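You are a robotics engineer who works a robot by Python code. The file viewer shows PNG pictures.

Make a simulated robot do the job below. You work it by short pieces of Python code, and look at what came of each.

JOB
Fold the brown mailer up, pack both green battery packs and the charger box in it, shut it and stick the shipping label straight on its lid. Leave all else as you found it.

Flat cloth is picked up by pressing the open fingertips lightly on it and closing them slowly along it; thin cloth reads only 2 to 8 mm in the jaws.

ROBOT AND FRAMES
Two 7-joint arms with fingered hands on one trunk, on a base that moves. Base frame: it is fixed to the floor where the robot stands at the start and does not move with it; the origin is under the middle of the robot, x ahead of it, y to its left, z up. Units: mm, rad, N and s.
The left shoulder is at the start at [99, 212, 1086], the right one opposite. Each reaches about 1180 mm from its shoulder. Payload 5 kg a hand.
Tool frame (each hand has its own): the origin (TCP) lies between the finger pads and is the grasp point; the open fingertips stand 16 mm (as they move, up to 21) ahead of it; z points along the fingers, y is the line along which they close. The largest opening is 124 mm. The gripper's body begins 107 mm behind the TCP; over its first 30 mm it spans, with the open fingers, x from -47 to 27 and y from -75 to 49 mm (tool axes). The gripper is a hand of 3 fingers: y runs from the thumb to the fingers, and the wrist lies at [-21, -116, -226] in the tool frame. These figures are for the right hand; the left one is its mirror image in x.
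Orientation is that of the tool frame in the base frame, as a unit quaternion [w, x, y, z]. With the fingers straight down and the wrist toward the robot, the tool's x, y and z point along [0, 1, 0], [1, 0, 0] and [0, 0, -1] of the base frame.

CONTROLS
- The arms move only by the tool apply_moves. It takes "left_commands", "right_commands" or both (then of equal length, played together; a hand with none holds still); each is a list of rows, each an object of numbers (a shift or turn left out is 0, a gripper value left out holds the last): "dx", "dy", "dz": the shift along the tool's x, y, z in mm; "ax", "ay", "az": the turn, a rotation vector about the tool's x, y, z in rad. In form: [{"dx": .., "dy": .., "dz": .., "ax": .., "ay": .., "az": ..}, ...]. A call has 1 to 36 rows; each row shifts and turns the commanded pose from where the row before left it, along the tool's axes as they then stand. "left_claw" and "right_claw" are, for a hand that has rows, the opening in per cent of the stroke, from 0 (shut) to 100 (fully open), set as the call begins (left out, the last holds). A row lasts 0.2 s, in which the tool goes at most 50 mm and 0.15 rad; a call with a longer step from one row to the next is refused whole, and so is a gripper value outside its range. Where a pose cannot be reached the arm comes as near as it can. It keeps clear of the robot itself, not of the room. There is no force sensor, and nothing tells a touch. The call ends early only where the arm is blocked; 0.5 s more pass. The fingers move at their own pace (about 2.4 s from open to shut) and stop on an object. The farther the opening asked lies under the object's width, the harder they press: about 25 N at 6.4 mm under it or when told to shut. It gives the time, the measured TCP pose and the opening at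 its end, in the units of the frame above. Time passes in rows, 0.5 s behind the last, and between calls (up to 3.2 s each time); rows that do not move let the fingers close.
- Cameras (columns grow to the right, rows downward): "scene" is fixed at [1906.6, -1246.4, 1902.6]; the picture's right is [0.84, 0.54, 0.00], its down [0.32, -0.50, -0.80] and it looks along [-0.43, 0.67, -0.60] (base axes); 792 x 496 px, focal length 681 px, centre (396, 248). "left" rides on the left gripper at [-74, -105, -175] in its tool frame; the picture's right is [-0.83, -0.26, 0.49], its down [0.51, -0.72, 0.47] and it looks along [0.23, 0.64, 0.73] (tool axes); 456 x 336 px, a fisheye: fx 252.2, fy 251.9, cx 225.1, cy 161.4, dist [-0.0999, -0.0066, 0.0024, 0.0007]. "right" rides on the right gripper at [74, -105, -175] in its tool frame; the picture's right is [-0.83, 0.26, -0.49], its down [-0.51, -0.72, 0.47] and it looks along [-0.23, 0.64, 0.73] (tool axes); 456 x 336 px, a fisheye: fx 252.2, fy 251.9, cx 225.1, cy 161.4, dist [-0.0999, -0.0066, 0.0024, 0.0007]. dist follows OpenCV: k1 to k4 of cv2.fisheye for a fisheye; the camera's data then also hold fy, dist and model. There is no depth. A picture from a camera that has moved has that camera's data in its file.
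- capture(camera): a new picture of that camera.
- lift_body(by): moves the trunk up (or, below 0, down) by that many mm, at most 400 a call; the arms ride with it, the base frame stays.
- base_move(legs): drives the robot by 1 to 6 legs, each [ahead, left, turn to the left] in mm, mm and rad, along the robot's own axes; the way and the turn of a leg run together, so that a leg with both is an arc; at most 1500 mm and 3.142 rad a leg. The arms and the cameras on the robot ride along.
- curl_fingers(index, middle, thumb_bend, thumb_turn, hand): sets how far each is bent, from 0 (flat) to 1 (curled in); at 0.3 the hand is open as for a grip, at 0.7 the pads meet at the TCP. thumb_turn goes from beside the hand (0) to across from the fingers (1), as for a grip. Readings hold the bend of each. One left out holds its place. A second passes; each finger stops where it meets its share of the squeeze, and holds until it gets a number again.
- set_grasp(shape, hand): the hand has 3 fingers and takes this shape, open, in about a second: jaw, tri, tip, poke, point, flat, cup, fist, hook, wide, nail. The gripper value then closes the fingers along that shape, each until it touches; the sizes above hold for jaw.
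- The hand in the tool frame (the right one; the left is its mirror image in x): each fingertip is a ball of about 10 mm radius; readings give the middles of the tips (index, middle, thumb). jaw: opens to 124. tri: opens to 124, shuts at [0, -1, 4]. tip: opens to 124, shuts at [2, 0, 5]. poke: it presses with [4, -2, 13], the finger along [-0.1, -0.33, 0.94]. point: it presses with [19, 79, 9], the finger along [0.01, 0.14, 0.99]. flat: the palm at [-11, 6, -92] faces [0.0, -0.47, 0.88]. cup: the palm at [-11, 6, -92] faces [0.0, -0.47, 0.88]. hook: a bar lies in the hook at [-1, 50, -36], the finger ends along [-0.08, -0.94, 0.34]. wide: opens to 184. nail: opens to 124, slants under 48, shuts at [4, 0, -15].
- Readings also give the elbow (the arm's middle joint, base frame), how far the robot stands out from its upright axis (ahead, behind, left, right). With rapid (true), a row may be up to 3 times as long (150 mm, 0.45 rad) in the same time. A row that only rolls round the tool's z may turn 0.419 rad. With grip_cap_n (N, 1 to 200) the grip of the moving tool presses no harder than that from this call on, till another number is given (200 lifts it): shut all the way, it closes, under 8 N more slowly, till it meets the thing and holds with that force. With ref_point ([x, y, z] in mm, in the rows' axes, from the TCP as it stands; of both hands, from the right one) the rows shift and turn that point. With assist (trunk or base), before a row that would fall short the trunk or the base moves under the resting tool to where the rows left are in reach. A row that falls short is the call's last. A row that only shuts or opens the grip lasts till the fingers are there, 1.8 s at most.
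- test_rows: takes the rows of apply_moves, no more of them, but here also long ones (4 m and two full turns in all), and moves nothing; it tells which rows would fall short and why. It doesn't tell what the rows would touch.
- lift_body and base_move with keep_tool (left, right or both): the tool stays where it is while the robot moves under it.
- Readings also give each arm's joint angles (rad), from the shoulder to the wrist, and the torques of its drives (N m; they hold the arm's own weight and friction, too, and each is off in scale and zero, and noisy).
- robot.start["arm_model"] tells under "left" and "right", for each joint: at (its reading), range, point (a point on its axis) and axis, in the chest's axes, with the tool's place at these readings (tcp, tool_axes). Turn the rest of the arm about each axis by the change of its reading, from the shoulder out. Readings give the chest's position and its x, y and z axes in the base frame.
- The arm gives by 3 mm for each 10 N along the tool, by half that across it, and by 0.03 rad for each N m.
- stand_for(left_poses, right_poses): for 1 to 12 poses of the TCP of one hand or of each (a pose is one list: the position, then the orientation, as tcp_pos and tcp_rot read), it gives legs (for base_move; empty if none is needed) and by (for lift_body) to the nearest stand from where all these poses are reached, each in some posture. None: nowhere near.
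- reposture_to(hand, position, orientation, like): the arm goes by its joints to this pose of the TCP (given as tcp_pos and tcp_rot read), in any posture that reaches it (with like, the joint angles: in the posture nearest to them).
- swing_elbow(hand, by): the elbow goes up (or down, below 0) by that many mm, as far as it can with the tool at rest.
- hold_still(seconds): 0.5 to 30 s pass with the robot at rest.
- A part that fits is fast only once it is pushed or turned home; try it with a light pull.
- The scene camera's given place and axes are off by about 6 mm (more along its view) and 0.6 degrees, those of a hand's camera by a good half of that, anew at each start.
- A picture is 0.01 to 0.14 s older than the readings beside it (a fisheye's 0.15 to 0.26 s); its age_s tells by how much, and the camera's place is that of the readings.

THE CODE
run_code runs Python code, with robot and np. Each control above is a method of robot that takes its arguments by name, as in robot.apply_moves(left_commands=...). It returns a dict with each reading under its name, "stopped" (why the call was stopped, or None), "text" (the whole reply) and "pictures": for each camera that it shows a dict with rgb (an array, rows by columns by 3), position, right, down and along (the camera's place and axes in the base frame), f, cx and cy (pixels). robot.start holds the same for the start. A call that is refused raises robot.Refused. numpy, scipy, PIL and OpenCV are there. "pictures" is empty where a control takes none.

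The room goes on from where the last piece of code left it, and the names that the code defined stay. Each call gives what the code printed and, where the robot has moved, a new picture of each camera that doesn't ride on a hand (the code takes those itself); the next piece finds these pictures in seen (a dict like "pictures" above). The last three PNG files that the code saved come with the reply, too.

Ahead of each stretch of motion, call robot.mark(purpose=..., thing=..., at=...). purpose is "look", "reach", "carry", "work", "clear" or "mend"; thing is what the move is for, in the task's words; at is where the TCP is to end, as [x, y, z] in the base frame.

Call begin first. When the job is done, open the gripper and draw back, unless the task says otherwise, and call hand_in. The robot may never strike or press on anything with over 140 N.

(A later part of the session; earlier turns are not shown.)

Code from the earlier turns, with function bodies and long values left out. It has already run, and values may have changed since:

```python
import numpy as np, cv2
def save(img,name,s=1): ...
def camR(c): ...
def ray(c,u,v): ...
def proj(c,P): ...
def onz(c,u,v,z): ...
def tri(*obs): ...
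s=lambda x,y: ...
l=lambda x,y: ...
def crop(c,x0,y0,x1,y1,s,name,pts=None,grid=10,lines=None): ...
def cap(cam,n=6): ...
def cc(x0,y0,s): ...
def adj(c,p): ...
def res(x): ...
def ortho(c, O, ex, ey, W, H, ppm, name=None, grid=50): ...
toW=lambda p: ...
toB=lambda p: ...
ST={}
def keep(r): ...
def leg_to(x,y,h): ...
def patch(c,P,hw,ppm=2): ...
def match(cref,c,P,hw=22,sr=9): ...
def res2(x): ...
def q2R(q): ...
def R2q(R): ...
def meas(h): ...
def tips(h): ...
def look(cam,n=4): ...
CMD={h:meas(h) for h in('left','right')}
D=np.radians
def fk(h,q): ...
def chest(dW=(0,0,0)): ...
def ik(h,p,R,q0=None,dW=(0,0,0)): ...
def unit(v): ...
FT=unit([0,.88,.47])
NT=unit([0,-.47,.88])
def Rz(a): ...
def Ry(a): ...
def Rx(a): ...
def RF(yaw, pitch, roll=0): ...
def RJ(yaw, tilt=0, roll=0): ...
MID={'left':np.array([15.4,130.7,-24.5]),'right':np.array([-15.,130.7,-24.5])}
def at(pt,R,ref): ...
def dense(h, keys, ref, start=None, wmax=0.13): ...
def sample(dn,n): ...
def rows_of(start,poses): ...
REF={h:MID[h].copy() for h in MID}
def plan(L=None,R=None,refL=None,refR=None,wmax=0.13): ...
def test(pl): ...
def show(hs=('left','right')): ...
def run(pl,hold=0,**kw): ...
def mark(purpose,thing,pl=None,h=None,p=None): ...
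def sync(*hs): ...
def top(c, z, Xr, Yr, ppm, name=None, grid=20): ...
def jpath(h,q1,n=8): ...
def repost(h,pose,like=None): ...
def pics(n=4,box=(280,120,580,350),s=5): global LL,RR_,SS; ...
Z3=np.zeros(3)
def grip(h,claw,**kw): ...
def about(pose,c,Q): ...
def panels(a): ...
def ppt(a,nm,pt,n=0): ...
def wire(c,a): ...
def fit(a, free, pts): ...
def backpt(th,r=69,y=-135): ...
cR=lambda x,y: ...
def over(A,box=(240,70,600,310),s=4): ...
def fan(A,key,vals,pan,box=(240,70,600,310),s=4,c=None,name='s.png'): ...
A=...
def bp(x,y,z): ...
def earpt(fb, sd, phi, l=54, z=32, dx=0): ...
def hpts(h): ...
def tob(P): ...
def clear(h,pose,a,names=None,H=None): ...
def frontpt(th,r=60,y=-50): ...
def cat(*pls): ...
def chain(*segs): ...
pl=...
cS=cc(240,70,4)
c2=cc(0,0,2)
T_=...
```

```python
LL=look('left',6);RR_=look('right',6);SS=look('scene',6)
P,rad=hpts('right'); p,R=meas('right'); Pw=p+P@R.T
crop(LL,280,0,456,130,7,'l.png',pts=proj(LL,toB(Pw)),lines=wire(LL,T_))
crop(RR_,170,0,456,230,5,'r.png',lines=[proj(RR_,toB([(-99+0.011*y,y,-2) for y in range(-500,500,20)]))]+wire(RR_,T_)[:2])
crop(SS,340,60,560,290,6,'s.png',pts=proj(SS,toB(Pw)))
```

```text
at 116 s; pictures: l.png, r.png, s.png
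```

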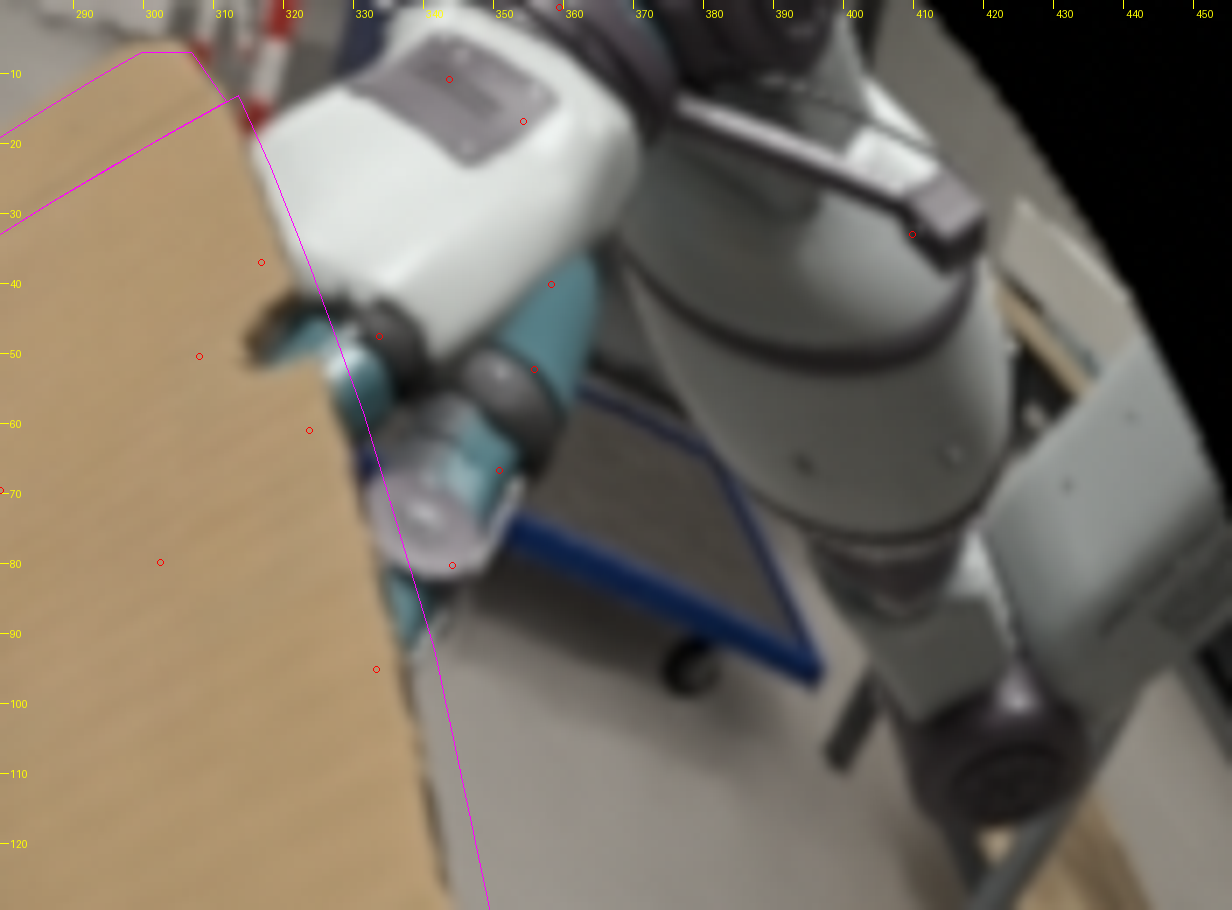

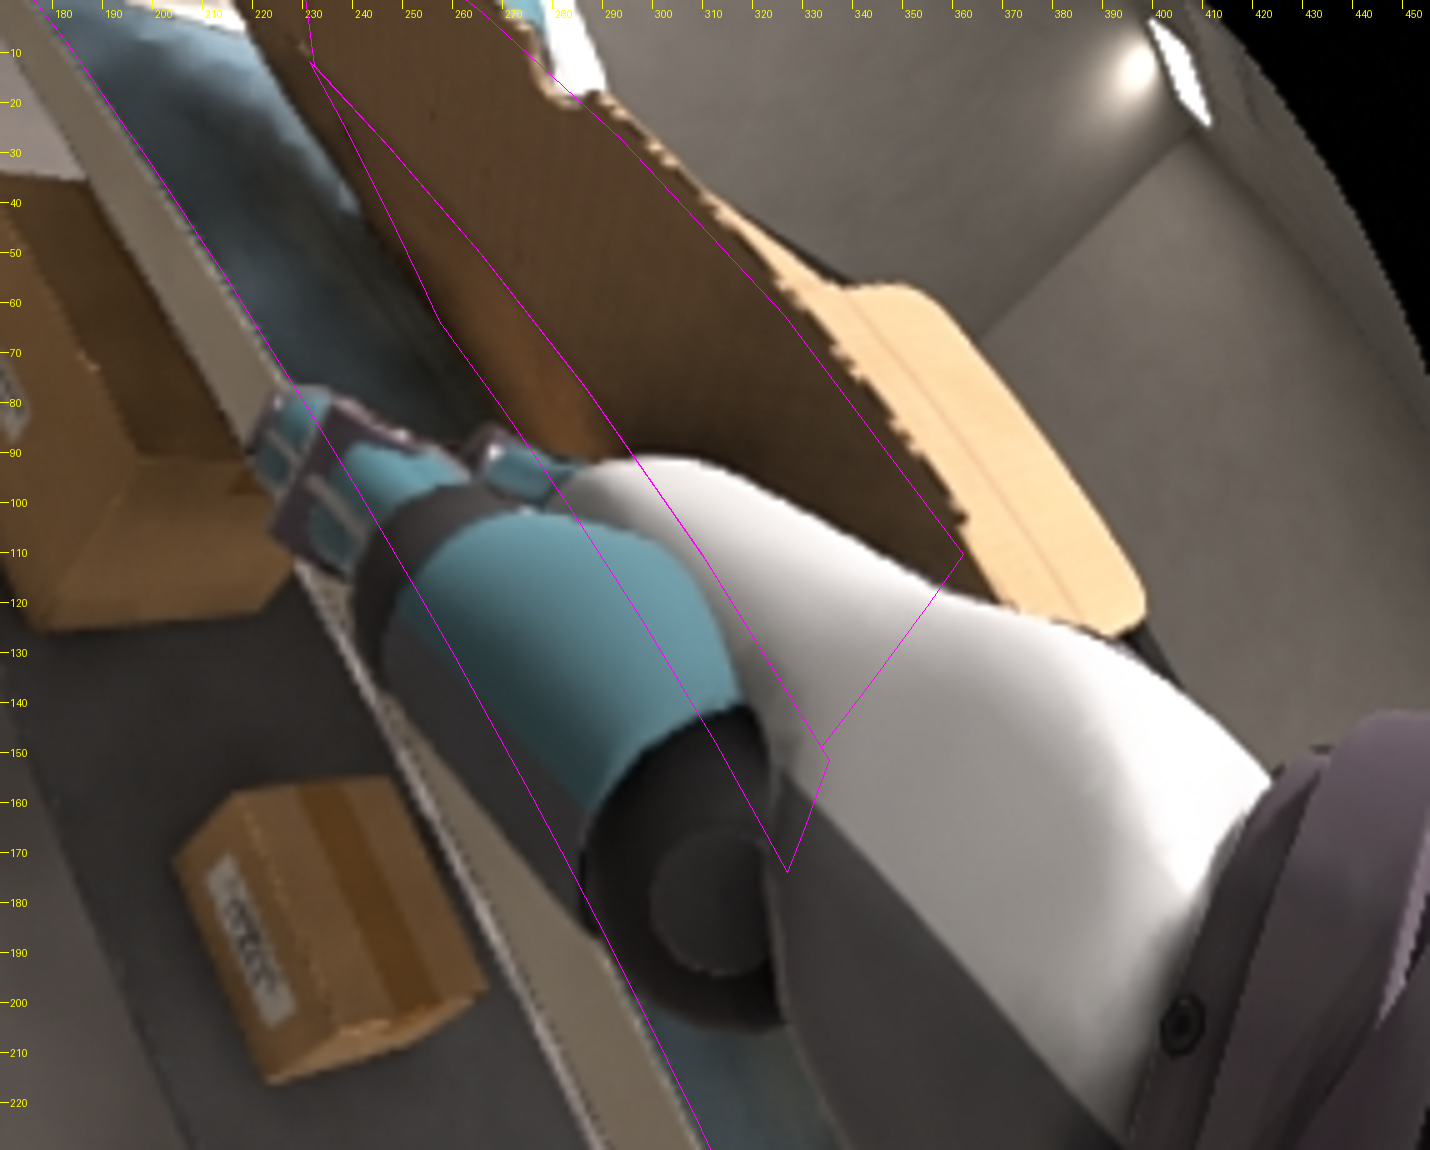

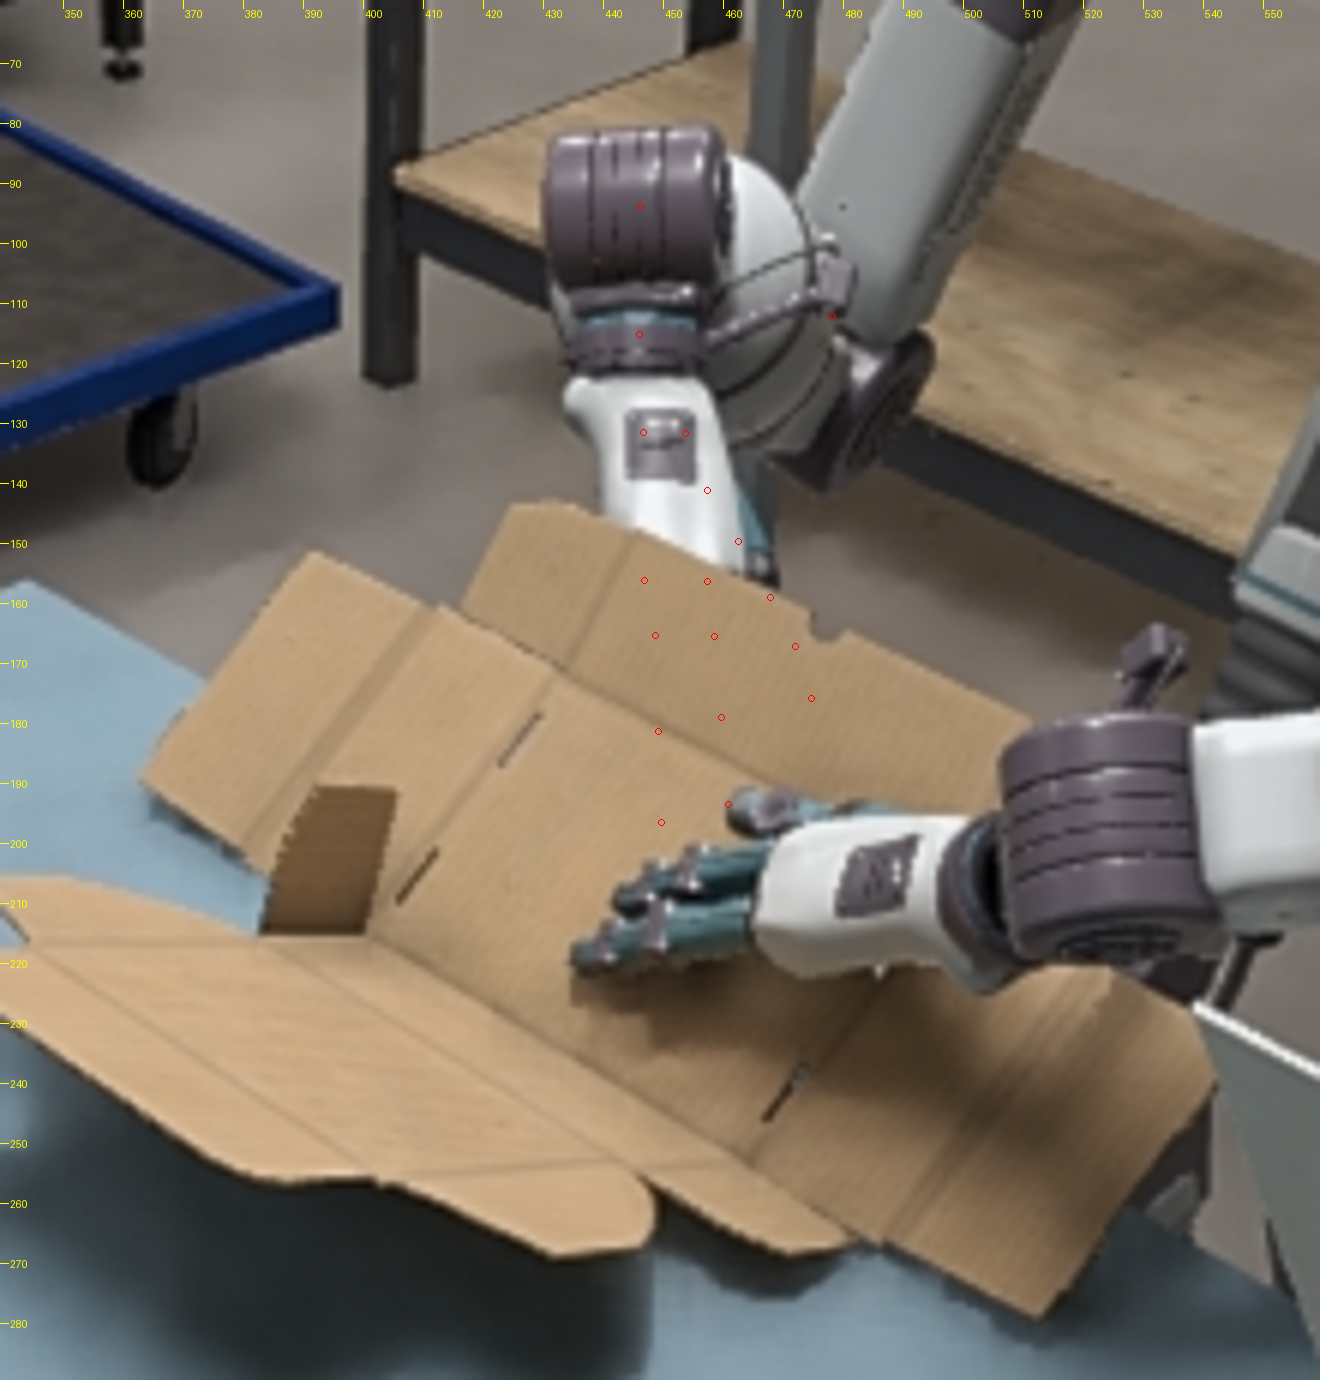

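```python
print(LL['age_s'],RR_['age_s'],SS['age_s'])
r=keep(robot.hold_still(seconds=0.5)); print(ST['time_s']); show(); print(ST['left_joint torques'],ST['right_joint torques'])
pics(); over(T_)
```

```text
0.229 0.196 0.1
116.5
left tcp [-112.6   61.8   31.2] off [ 6.6 -1.5 13.9] rot mrad [-103.6  -87.7   24.6] ref off [10.1 -0.6 32. ] w 0.0 [0.0, 0.0, 0.32, 0.0]
   tips [[-56.9, -45.2, 53.2], [-29.3, -45.8, 31.3], [-88.0, -11.0, 100.4]] elbow [-343.  512.  298.] q [1.491, 0.932, -1.393, 1.74, 1.981, -1.049, -0.305]
right tcp [-217.8 -169.1   16.3] off [-5.6 -0.6  1.4] rot mrad [3.8 0.1 6.8] ref off [-6.1 -0.   1.7] w 0.0 [0.0, 0.0, 0.7, 0.0]
   tips [[-146.8, -75.1, 53.3], [-116.1, -85.9, 50.8], [-207.1, -85.8, 77.9]] elbow [-623. -431.  -18.] q [0.375, 0.351, -0.188, 2.388, 0.646, -1.571, -0.246]
[18.58, 11.1, 0.44, 3.54, -4.01, -4.02, 0.45] [18.49, 5.81, 5.74, 13.31, 0.26, 3.48, 0.43]
at 116 s; pictures: scene, s.png, l.png
```

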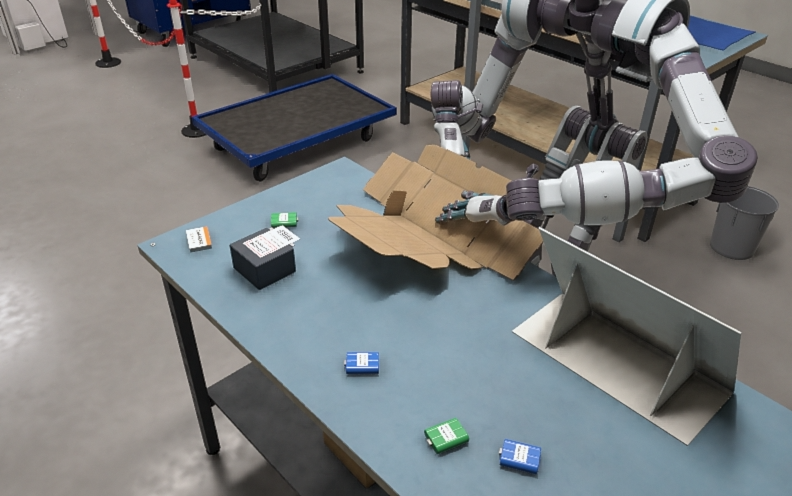

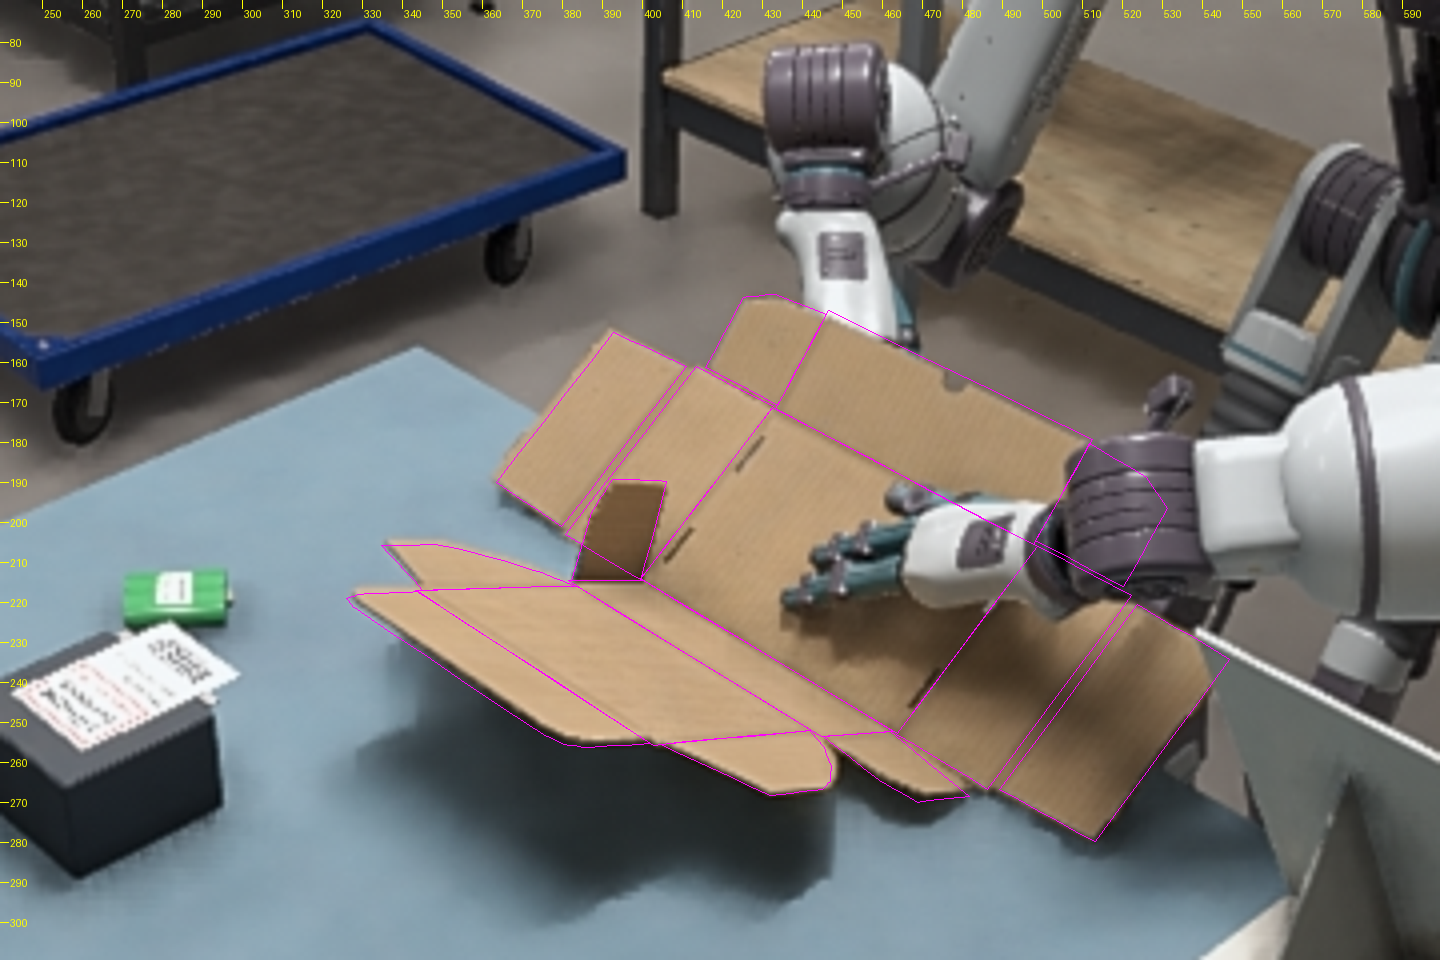

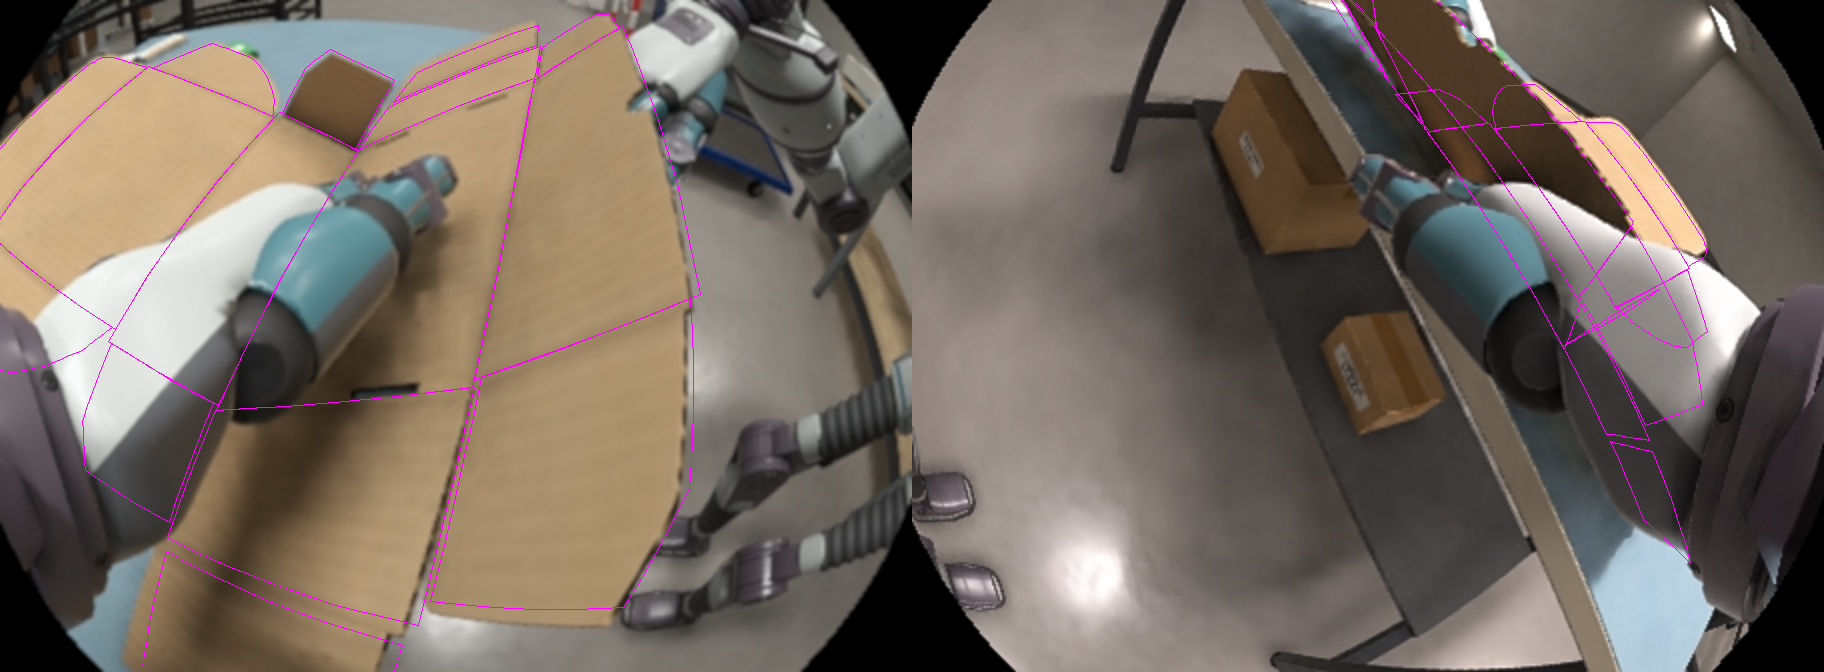

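```python
pl=chain(dict(R=[(frontpt(th,62),RF(45,p,0),13) for th,p in[(115,20),(85,12),(60,5)]],L=[(bp(33,-4,6),RF(-83,35,-15),8)]),
         dict(R=[(frontpt(30),RF(45,1,0),13),(frontpt(0),RF(45,0,0),13),(bp(-150,-52,-32),RF(45,0,0),13)],L=[(bp(32,-4,4),RF(-82,35,2),8)]))
mark('mend','brown mailer',pl,'right'); r=run(pl)
pics(); A.update(F=5,B=66,x=-77,y=-45); over(A)
```

```text
t 120.0 rows 15
right tcp [-315.6 -149.6 -115.2] off [-2.9  0.  -0. ] rot mrad [ 4.3 -1.9  0.9] ref off [-3.1 -0.3  0.4] w 0.0 [0.0, 0.0, 0.7, 0.0]
   tips [[-263.0, -75.0, -32.1], [-231.3, -86.6, -30.6], [-327.3, -89.4, -31.1]] elbow [-872. -433.   47.] q [-0.208, 0.37, -0.112, 2.272, 1.0, -0.667, -0.866]
left tcp [-75.8  86.7  -0.6] off [0.8 0.  4.4] rot mrad [-44.8 -14.1  13. ] ref off [ 2.3  1.  10.7] w 118.9 [0.0, 0.02, 0.32, 0.0]
   tips [[-77.9, -35.1, 21.3], [-43.2, -38.4, 10.2], [-118.5, 7.2, 50.0]] elbow [-354.  521.  310.] q [1.522, 0.972, -1.442, 1.904, 1.536, -0.911, -0.602]
at 120 s; pictures: scene, s.png, l.png
```

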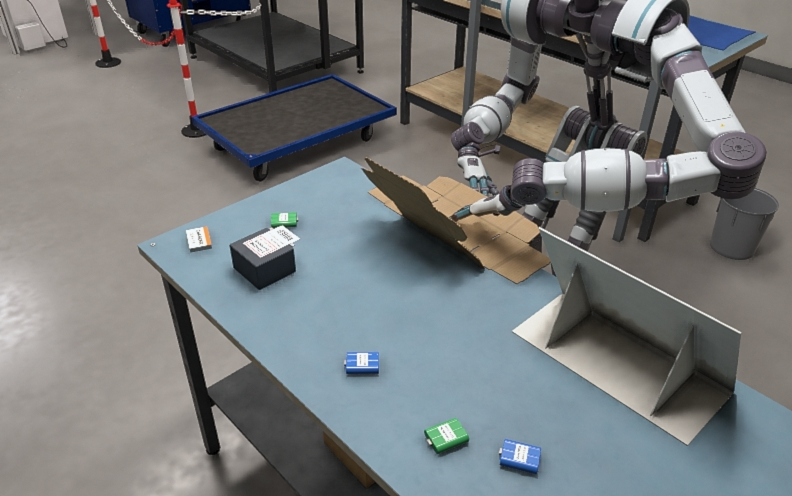

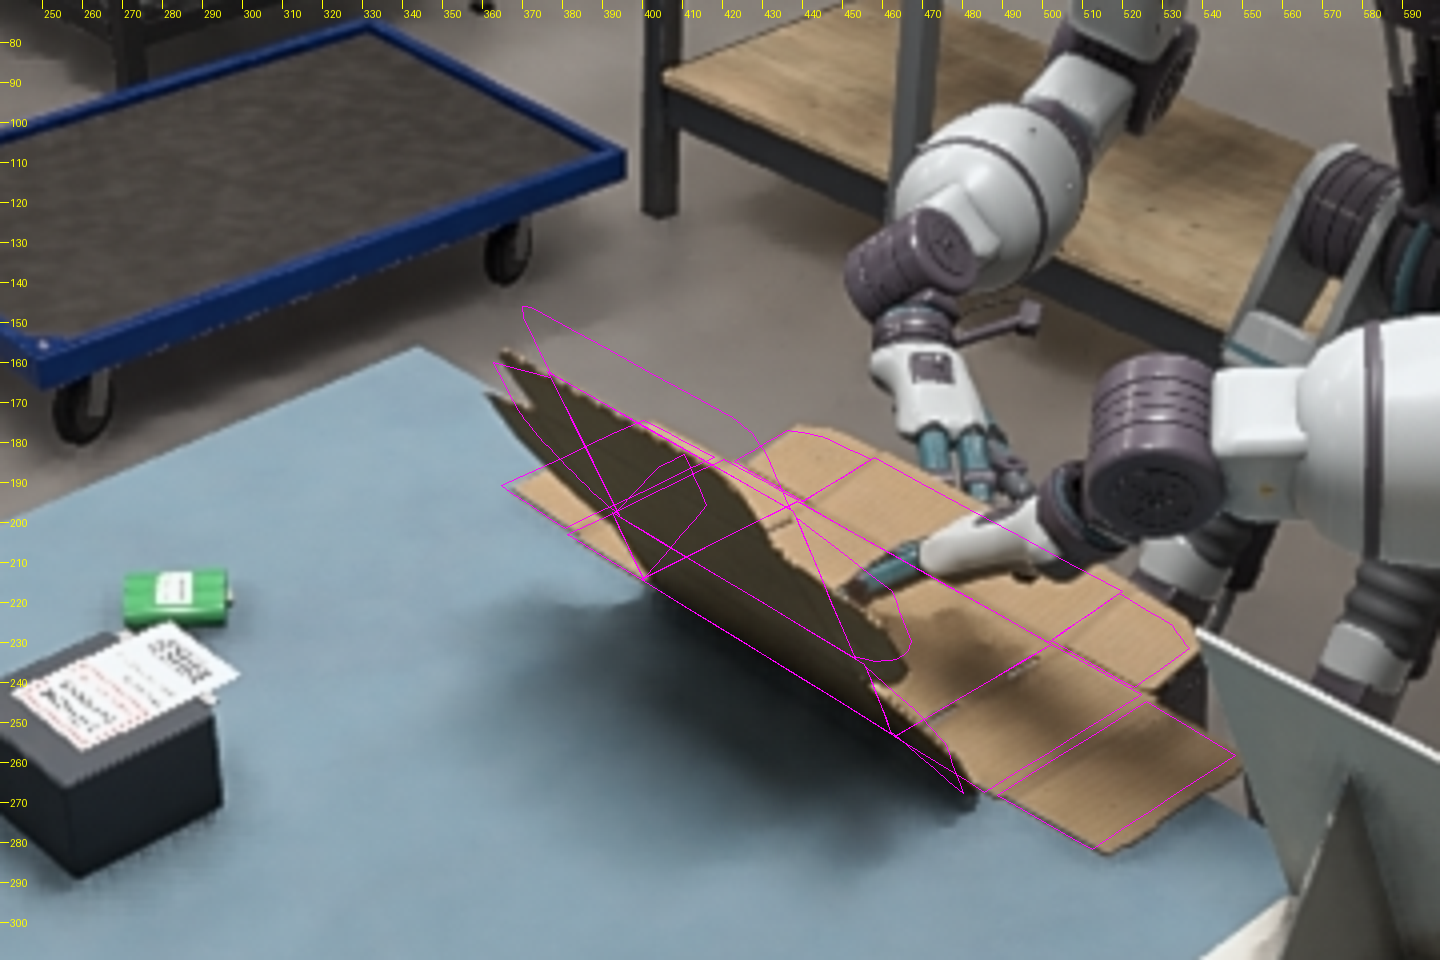

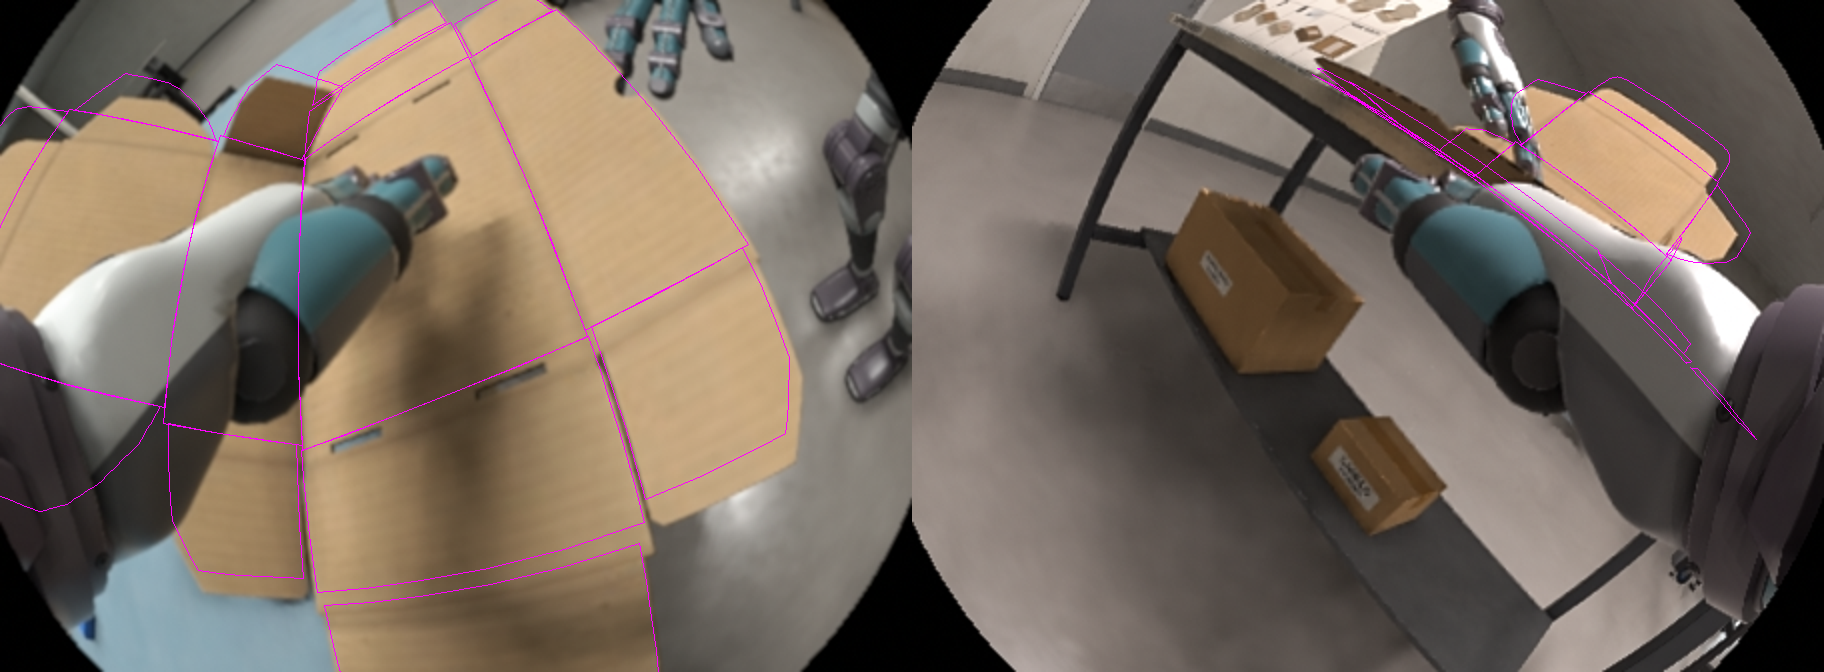

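```python
A.update(x=-77.6,y=-38.5,F=12,B=58)
RL2=RF(-85,48,11)
pl=plan(L=[(bp(28,-4,26),RF(-83,38,4),14),(bp(-8,-2,34),RL2,18)],R=[(frontpt(-2,67),RF(42,-15,0),14)])
mark('mend','brown mailer',pl,'left'); r=run(pl)
r=keep(robot.curl_fingers(hand='left',thumb_bend=0.9,thumb_turn=1.0)); show(['left']); print(ST['left_fingertips'],ST['left_shape']); sync('left')
```

```text
t 122.0 rows 4
left tcp [-97.8  93.2  52.4] off [-1.3  1.7 -2.1] rot mrad [-2.7  2.5 -1. ] ref off [-1.5  1.6 -1.8] w 118.9 [0.0, 0.0, 0.32, 0.0]
   tips [[-119.4, -27.7, 38.7], [-87.6, -38.9, 32.0], [-156.9, 11.8, 76.1]] elbow [-323.  508.  342.] q [1.679, 0.929, -1.51, 2.042, 1.367, -1.182, -0.513]
right tcp [-292.1 -126.3 -122.2] off [-1.8  0.3 -0.7] rot mrad [ 4.  -0.7 -4.6] ref off [-1.7 -0.5 -0.5] w 0.0 [0.0, 0.0, 0.7, 0.0]
   tips [[-253.4, -71.1, -18.7], [-223.1, -85.2, -14.8], [-317.3, -80.7, -32.0]] elbow [-860. -463.   52.] q [-0.185, 0.445, -0.234, 2.133, 1.635, -0.328, -1.459]
left tcp [-97.8  93.2  52.2] off [-1.3  1.7 -2.3] rot mrad [-2.7  2.5 -1. ] ref off [-1.5  1.6 -2. ] w 58.8 [0.0, 0.0, 0.74, 0.0]
   tips [[-119.4, -27.7, 38.5], [-87.6, -38.9, 31.8], [-162.0, 18.6, 78.0]] elbow [-323.  509.  345.] q [1.679, 0.929, -1.51, 2.042, 1.367, -1.182, -0.513]
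[[-16.3, 118.4, -31.2], [15.0, 130.9, -24.4], [-56.2, 61.8, -58.1]] fingers
at 123 s; pictures: scene
```

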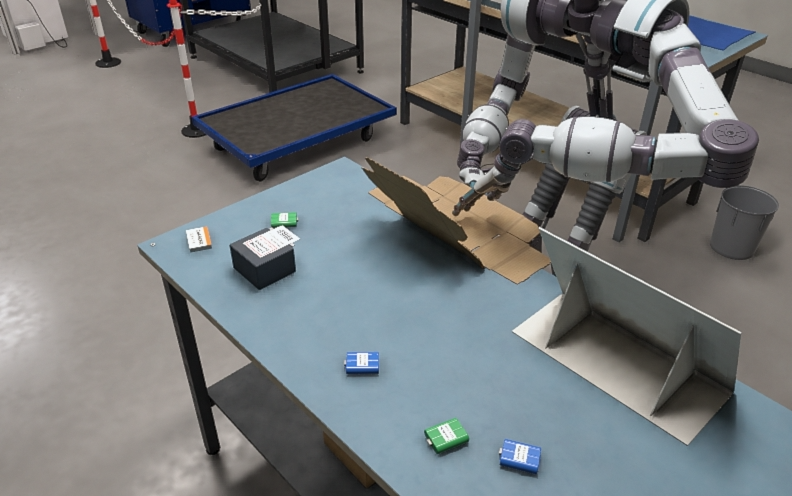

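```python
print(r['text'][:700])
r=keep(robot.hold_still(seconds=0.5)); print(ST['left_bend'],ST['left_fingertips'])
pics()
```

```text
time_s: 123.2
left_tcp_pos: [1365.6, 119.0, 902.2]
left_tcp_rot: [0.054, -0.59, 0.785, -0.178]
left_gripper_width: 58.8
left_shape: fingers
left_bend: [0.0, 0.0, 0.74, 0.0]
left_fingertips: [[-16.3, 118.4, -31.2], [15.0, 130.9, -24.4], [-56.2, 61.8, -58.1]]
left_joint angles: [1.679, 0.929, -1.51, 2.042, 1.367, -1.182, -0.513]
left_joint torques: [36.53, 7.07, 19.54, 5.59, -0.4, 0.9, -0.16]
left_elbow: [1824.4, 235.8, 1195.4]
right_tcp_pos: [1200.5, 361.2, 727.7]
right_tcp_rot: [0.358, 0.903, 0.221, 0.09]
right_gripper_width: 0.0
right_shape: flat
right_bend: [0.0, 0.0, 0.7, 0.0]
right_fingertips: [[15.6, 118.7, -30.3], [-15.0, 131.1, -24.1], [51.0, 70.2, -57.6]]
right_joint angles: [-0.185,
[0.0, 0.0, 0.91, 0.01] [[-16.3, 118.4, -31.2], [15.0, 130.9, -24.4], [-56.5, 57.5, -59.4]]
at 124 s; pictures: scene, l.png, s.png
```

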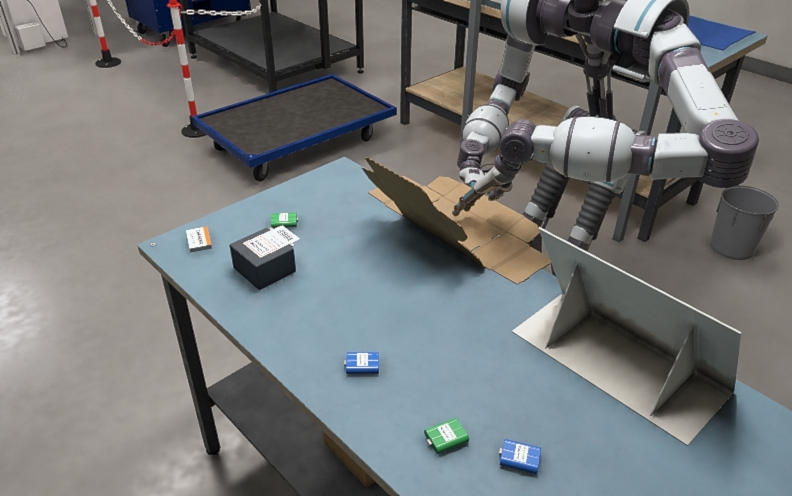

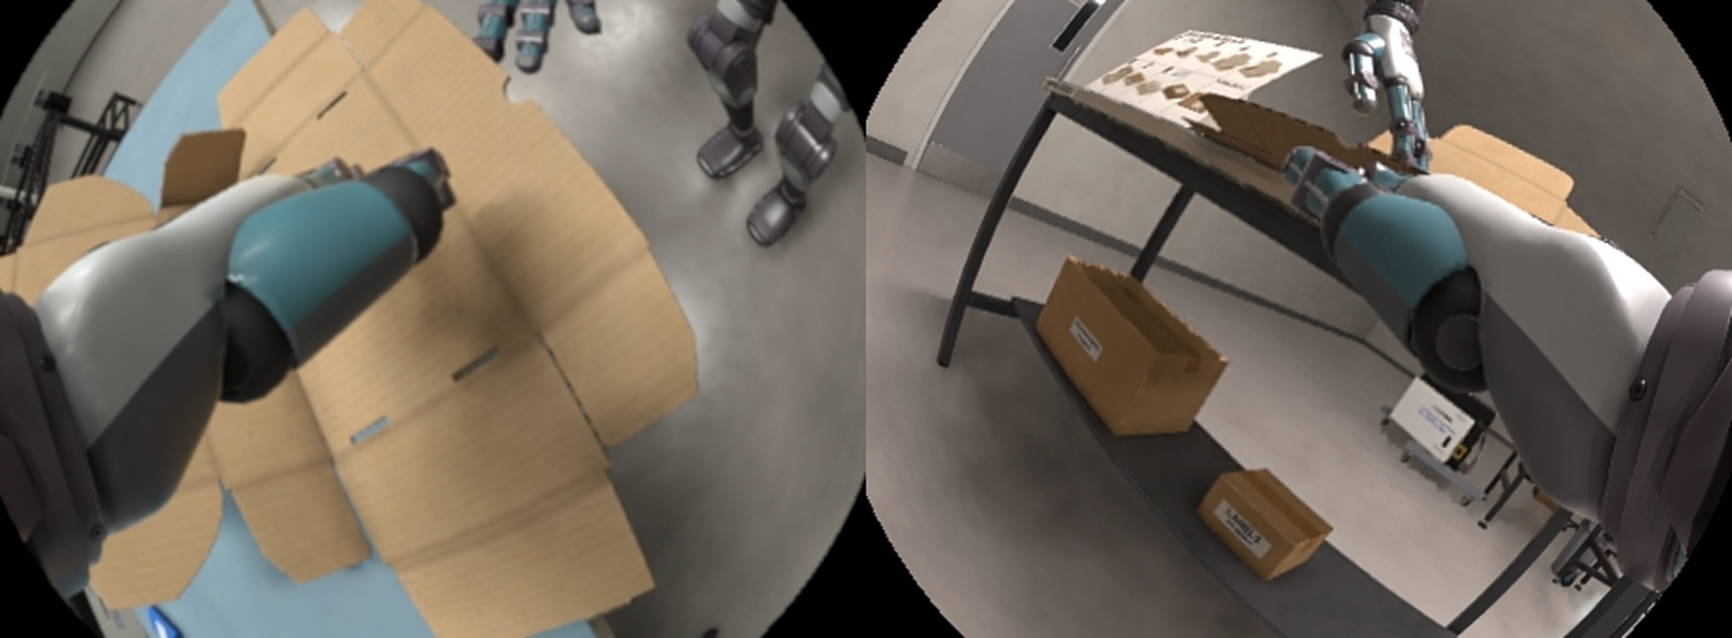

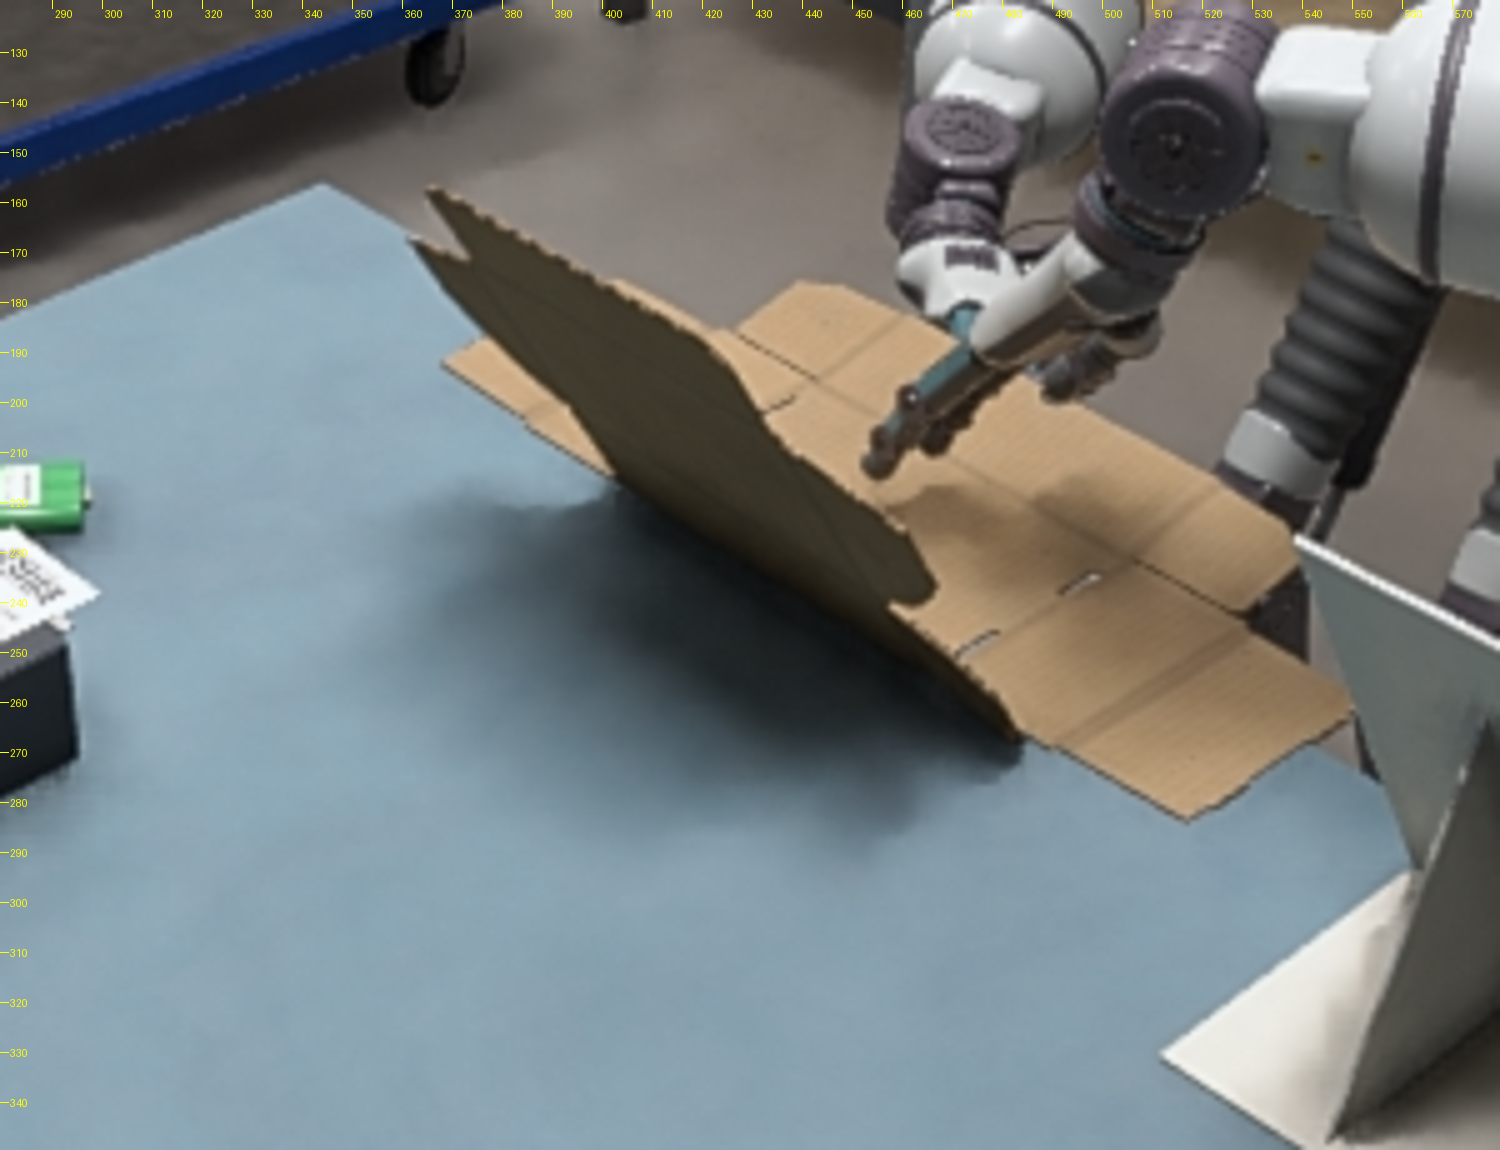

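```python
r=keep(robot.curl_fingers(hand='left',thumb_turn=1.0)); print(ST['time_s'],ST['left_bend'],ST['left_fingertips'])
```

```text
125.0 [0.0, 0.0, 0.9, 0.25] [[-16.3, 118.4, -31.2], [15.0, 130.9, -24.4], [-65.9, 37.1, -46.5]]
at 125 s; pictures: scene
```

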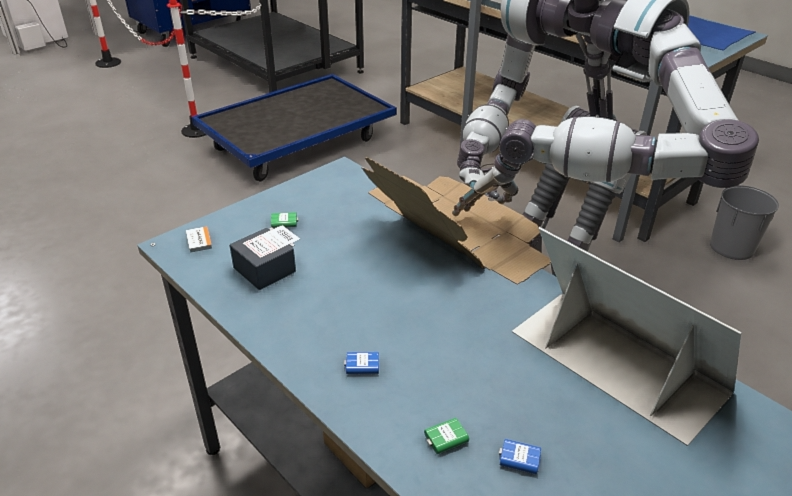

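```python
r=keep(robot.hold_still(seconds=2.5)); print(ST['time_s'],ST['left_bend'],ST['left_fingertips']); show(['left'])
```

```text
127.5 [0.0, 0.0, 0.93, 0.29] [[-16.3, 118.4, -31.2], [15.0, 130.9, -24.4], [-60.9, 34.2, -42.6]]
left tcp [-97.8  93.2  52.1] off [ 0.   0.  -0.1] rot mrad [0. 0. 0.] ref off [-0.   0.  -0.1] w 80.4 [0.0, 0.0, 0.93, 0.29]
   tips [[-119.4, -27.7, 38.4], [-87.6, -38.9, 31.7], [-164.3, 50.1, 72.4]] elbow [-321.  510.  344.] q [1.679, 0.929, -1.51, 2.042, 1.367, -1.182, -0.513]
at 127 s; pictures: scene
```

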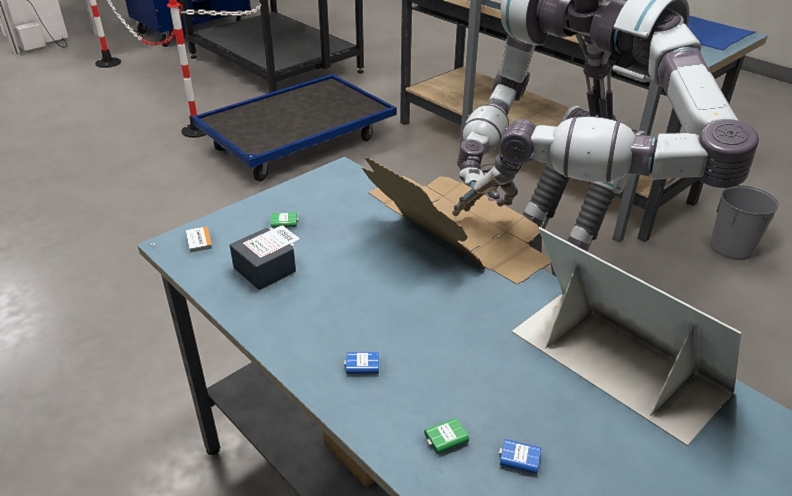

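```python
r=keep(robot.set_grasp(shape='jaw',hand='left')); print(ST['left_bend'],ST['left_fingertips']); sync('left'); REF['left']=Z3.copy()
RPL=RJ(-90+A['yaw'],1.2)
pl=plan(L=[(bp(-32,10,32),RPL,20),(bp(-33,10,14),RPL,7)],R=[(frontpt(4,67),None,5)]); test(pl); mark('mend','brown mailer',pl,'left'); r=run(pl)
print(ST['left_bend'],ST['left_fingertips'])
```

```text
[0.29, 0.29, 0.33, 0.93] [[-8.5, 74.1, 3.3], [14.6, 73.9, 2.9], [-7.0, -66.0, 4.1]]
10 rows: every row is in reach
left fingertips at the last pose, as now bent (base frame): [[1184.0, 188.0, 864.0], [1177.0, 166.0, 862.0], [1318.0, 148.0, 860.0]]
right fingertips at the last pose, as now bent (base frame): [[1245.0, 311.0, 839.0], [1224.0, 285.0, 843.0], [1250.0, 376.0, 826.0]]
t 131.0 rows 10
left tcp [-110.3  -28.4   16. ] off [ 0.1 -0.7  2. ] rot mrad [ 0.  -4.3  0.3] ref off [ 0.1 -0.7  2. ] w 121.8 [0.3, 0.3, 0.3, 0.97]
   tips [[-120.7, -99.6, 13.3], [-96.3, -99.2, 13.6], [-107.9, 44.5, 12.8]] elbow [-310.  475.  285.] q [1.511, 0.824, -1.426, 1.93, 1.573, -0.915, -0.613]
right tcp [-293.1 -127.9 -114.2] off [-1.7 -1.3  0.3] rot mrad [ 5.6  0.2 -3.9] ref off [-1.5 -2.2  0.5] w 0.0 [0.0, 0.0, 0.7, 0.0]
   tips [[-254.3, -72.9, -10.7], [-224.0, -86.9, -6.8], [-318.2, -82.4, -23.9]] elbow [-858. -467.   54.] q [-0.192, 0.457, -0.236, 2.152, 1.611, -0.318, -1.424]
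[0.3, 0.3, 0.3, 0.97] [[-8.7, 71.4, 4.2], [15.6, 70.4, 3.9], [0.6, -73.0, 1.7]]
at 131 s; pictures: scene
```

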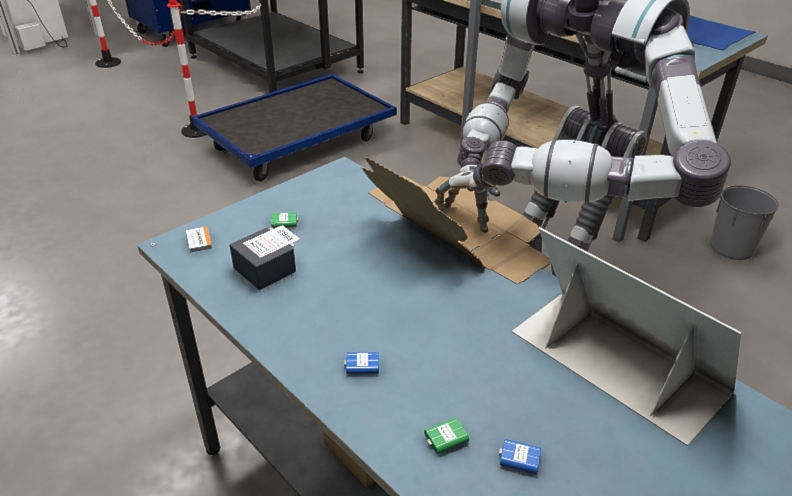

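```python
pl=chain(dict(L=[(bp(-33,10,10),None,3)],R=[(frontpt(16,67),None,8)]),dict(R=[(frontpt(32,66),RF(42,-12,0),9),(frontpt(48,66),RF(42,-8,0),9)]))
mark('work','brown mailer',pl,'right'); r=run(pl)
pics(); over(dict(A,F=42))
```

```text
t 132.9 rows 7
right tcp [-290.2 -135.   -56.7] off [-4.4  0.3 -0.7] rot mrad [-0.9  8.5 -0.2] ref off [-3.6  0.4 -1.4] w 0.0 [0.0, 0.02, 0.7, 0.0]
   tips [[-241.8, -71.1, 37.3], [-212.6, -84.9, 35.7], [-306.6, -81.7, 31.3]] elbow [-864. -437.   46.] q [-0.19, 0.377, -0.127, 2.335, 1.002, -0.576, -0.801]
left tcp [-109.8  -28.2   15.7] off [ 0.5 -0.4  5.7] rot mrad [-8.4 -5.2  4.7] ref off [ 0.5 -0.4  5.7] w 122.4 [0.3, 0.3, 0.3, 0.97]
   tips [[-119.9, -99.5, 13.5], [-95.2, -101.0, 12.8], [-107.8, 43.7, 12.1]] elbow [-308.  473.  284.] q [1.506, 0.826, -1.422, 1.929, 1.576, -0.909, -0.614]
at 133 s; pictures: scene, s.png, l.png
```

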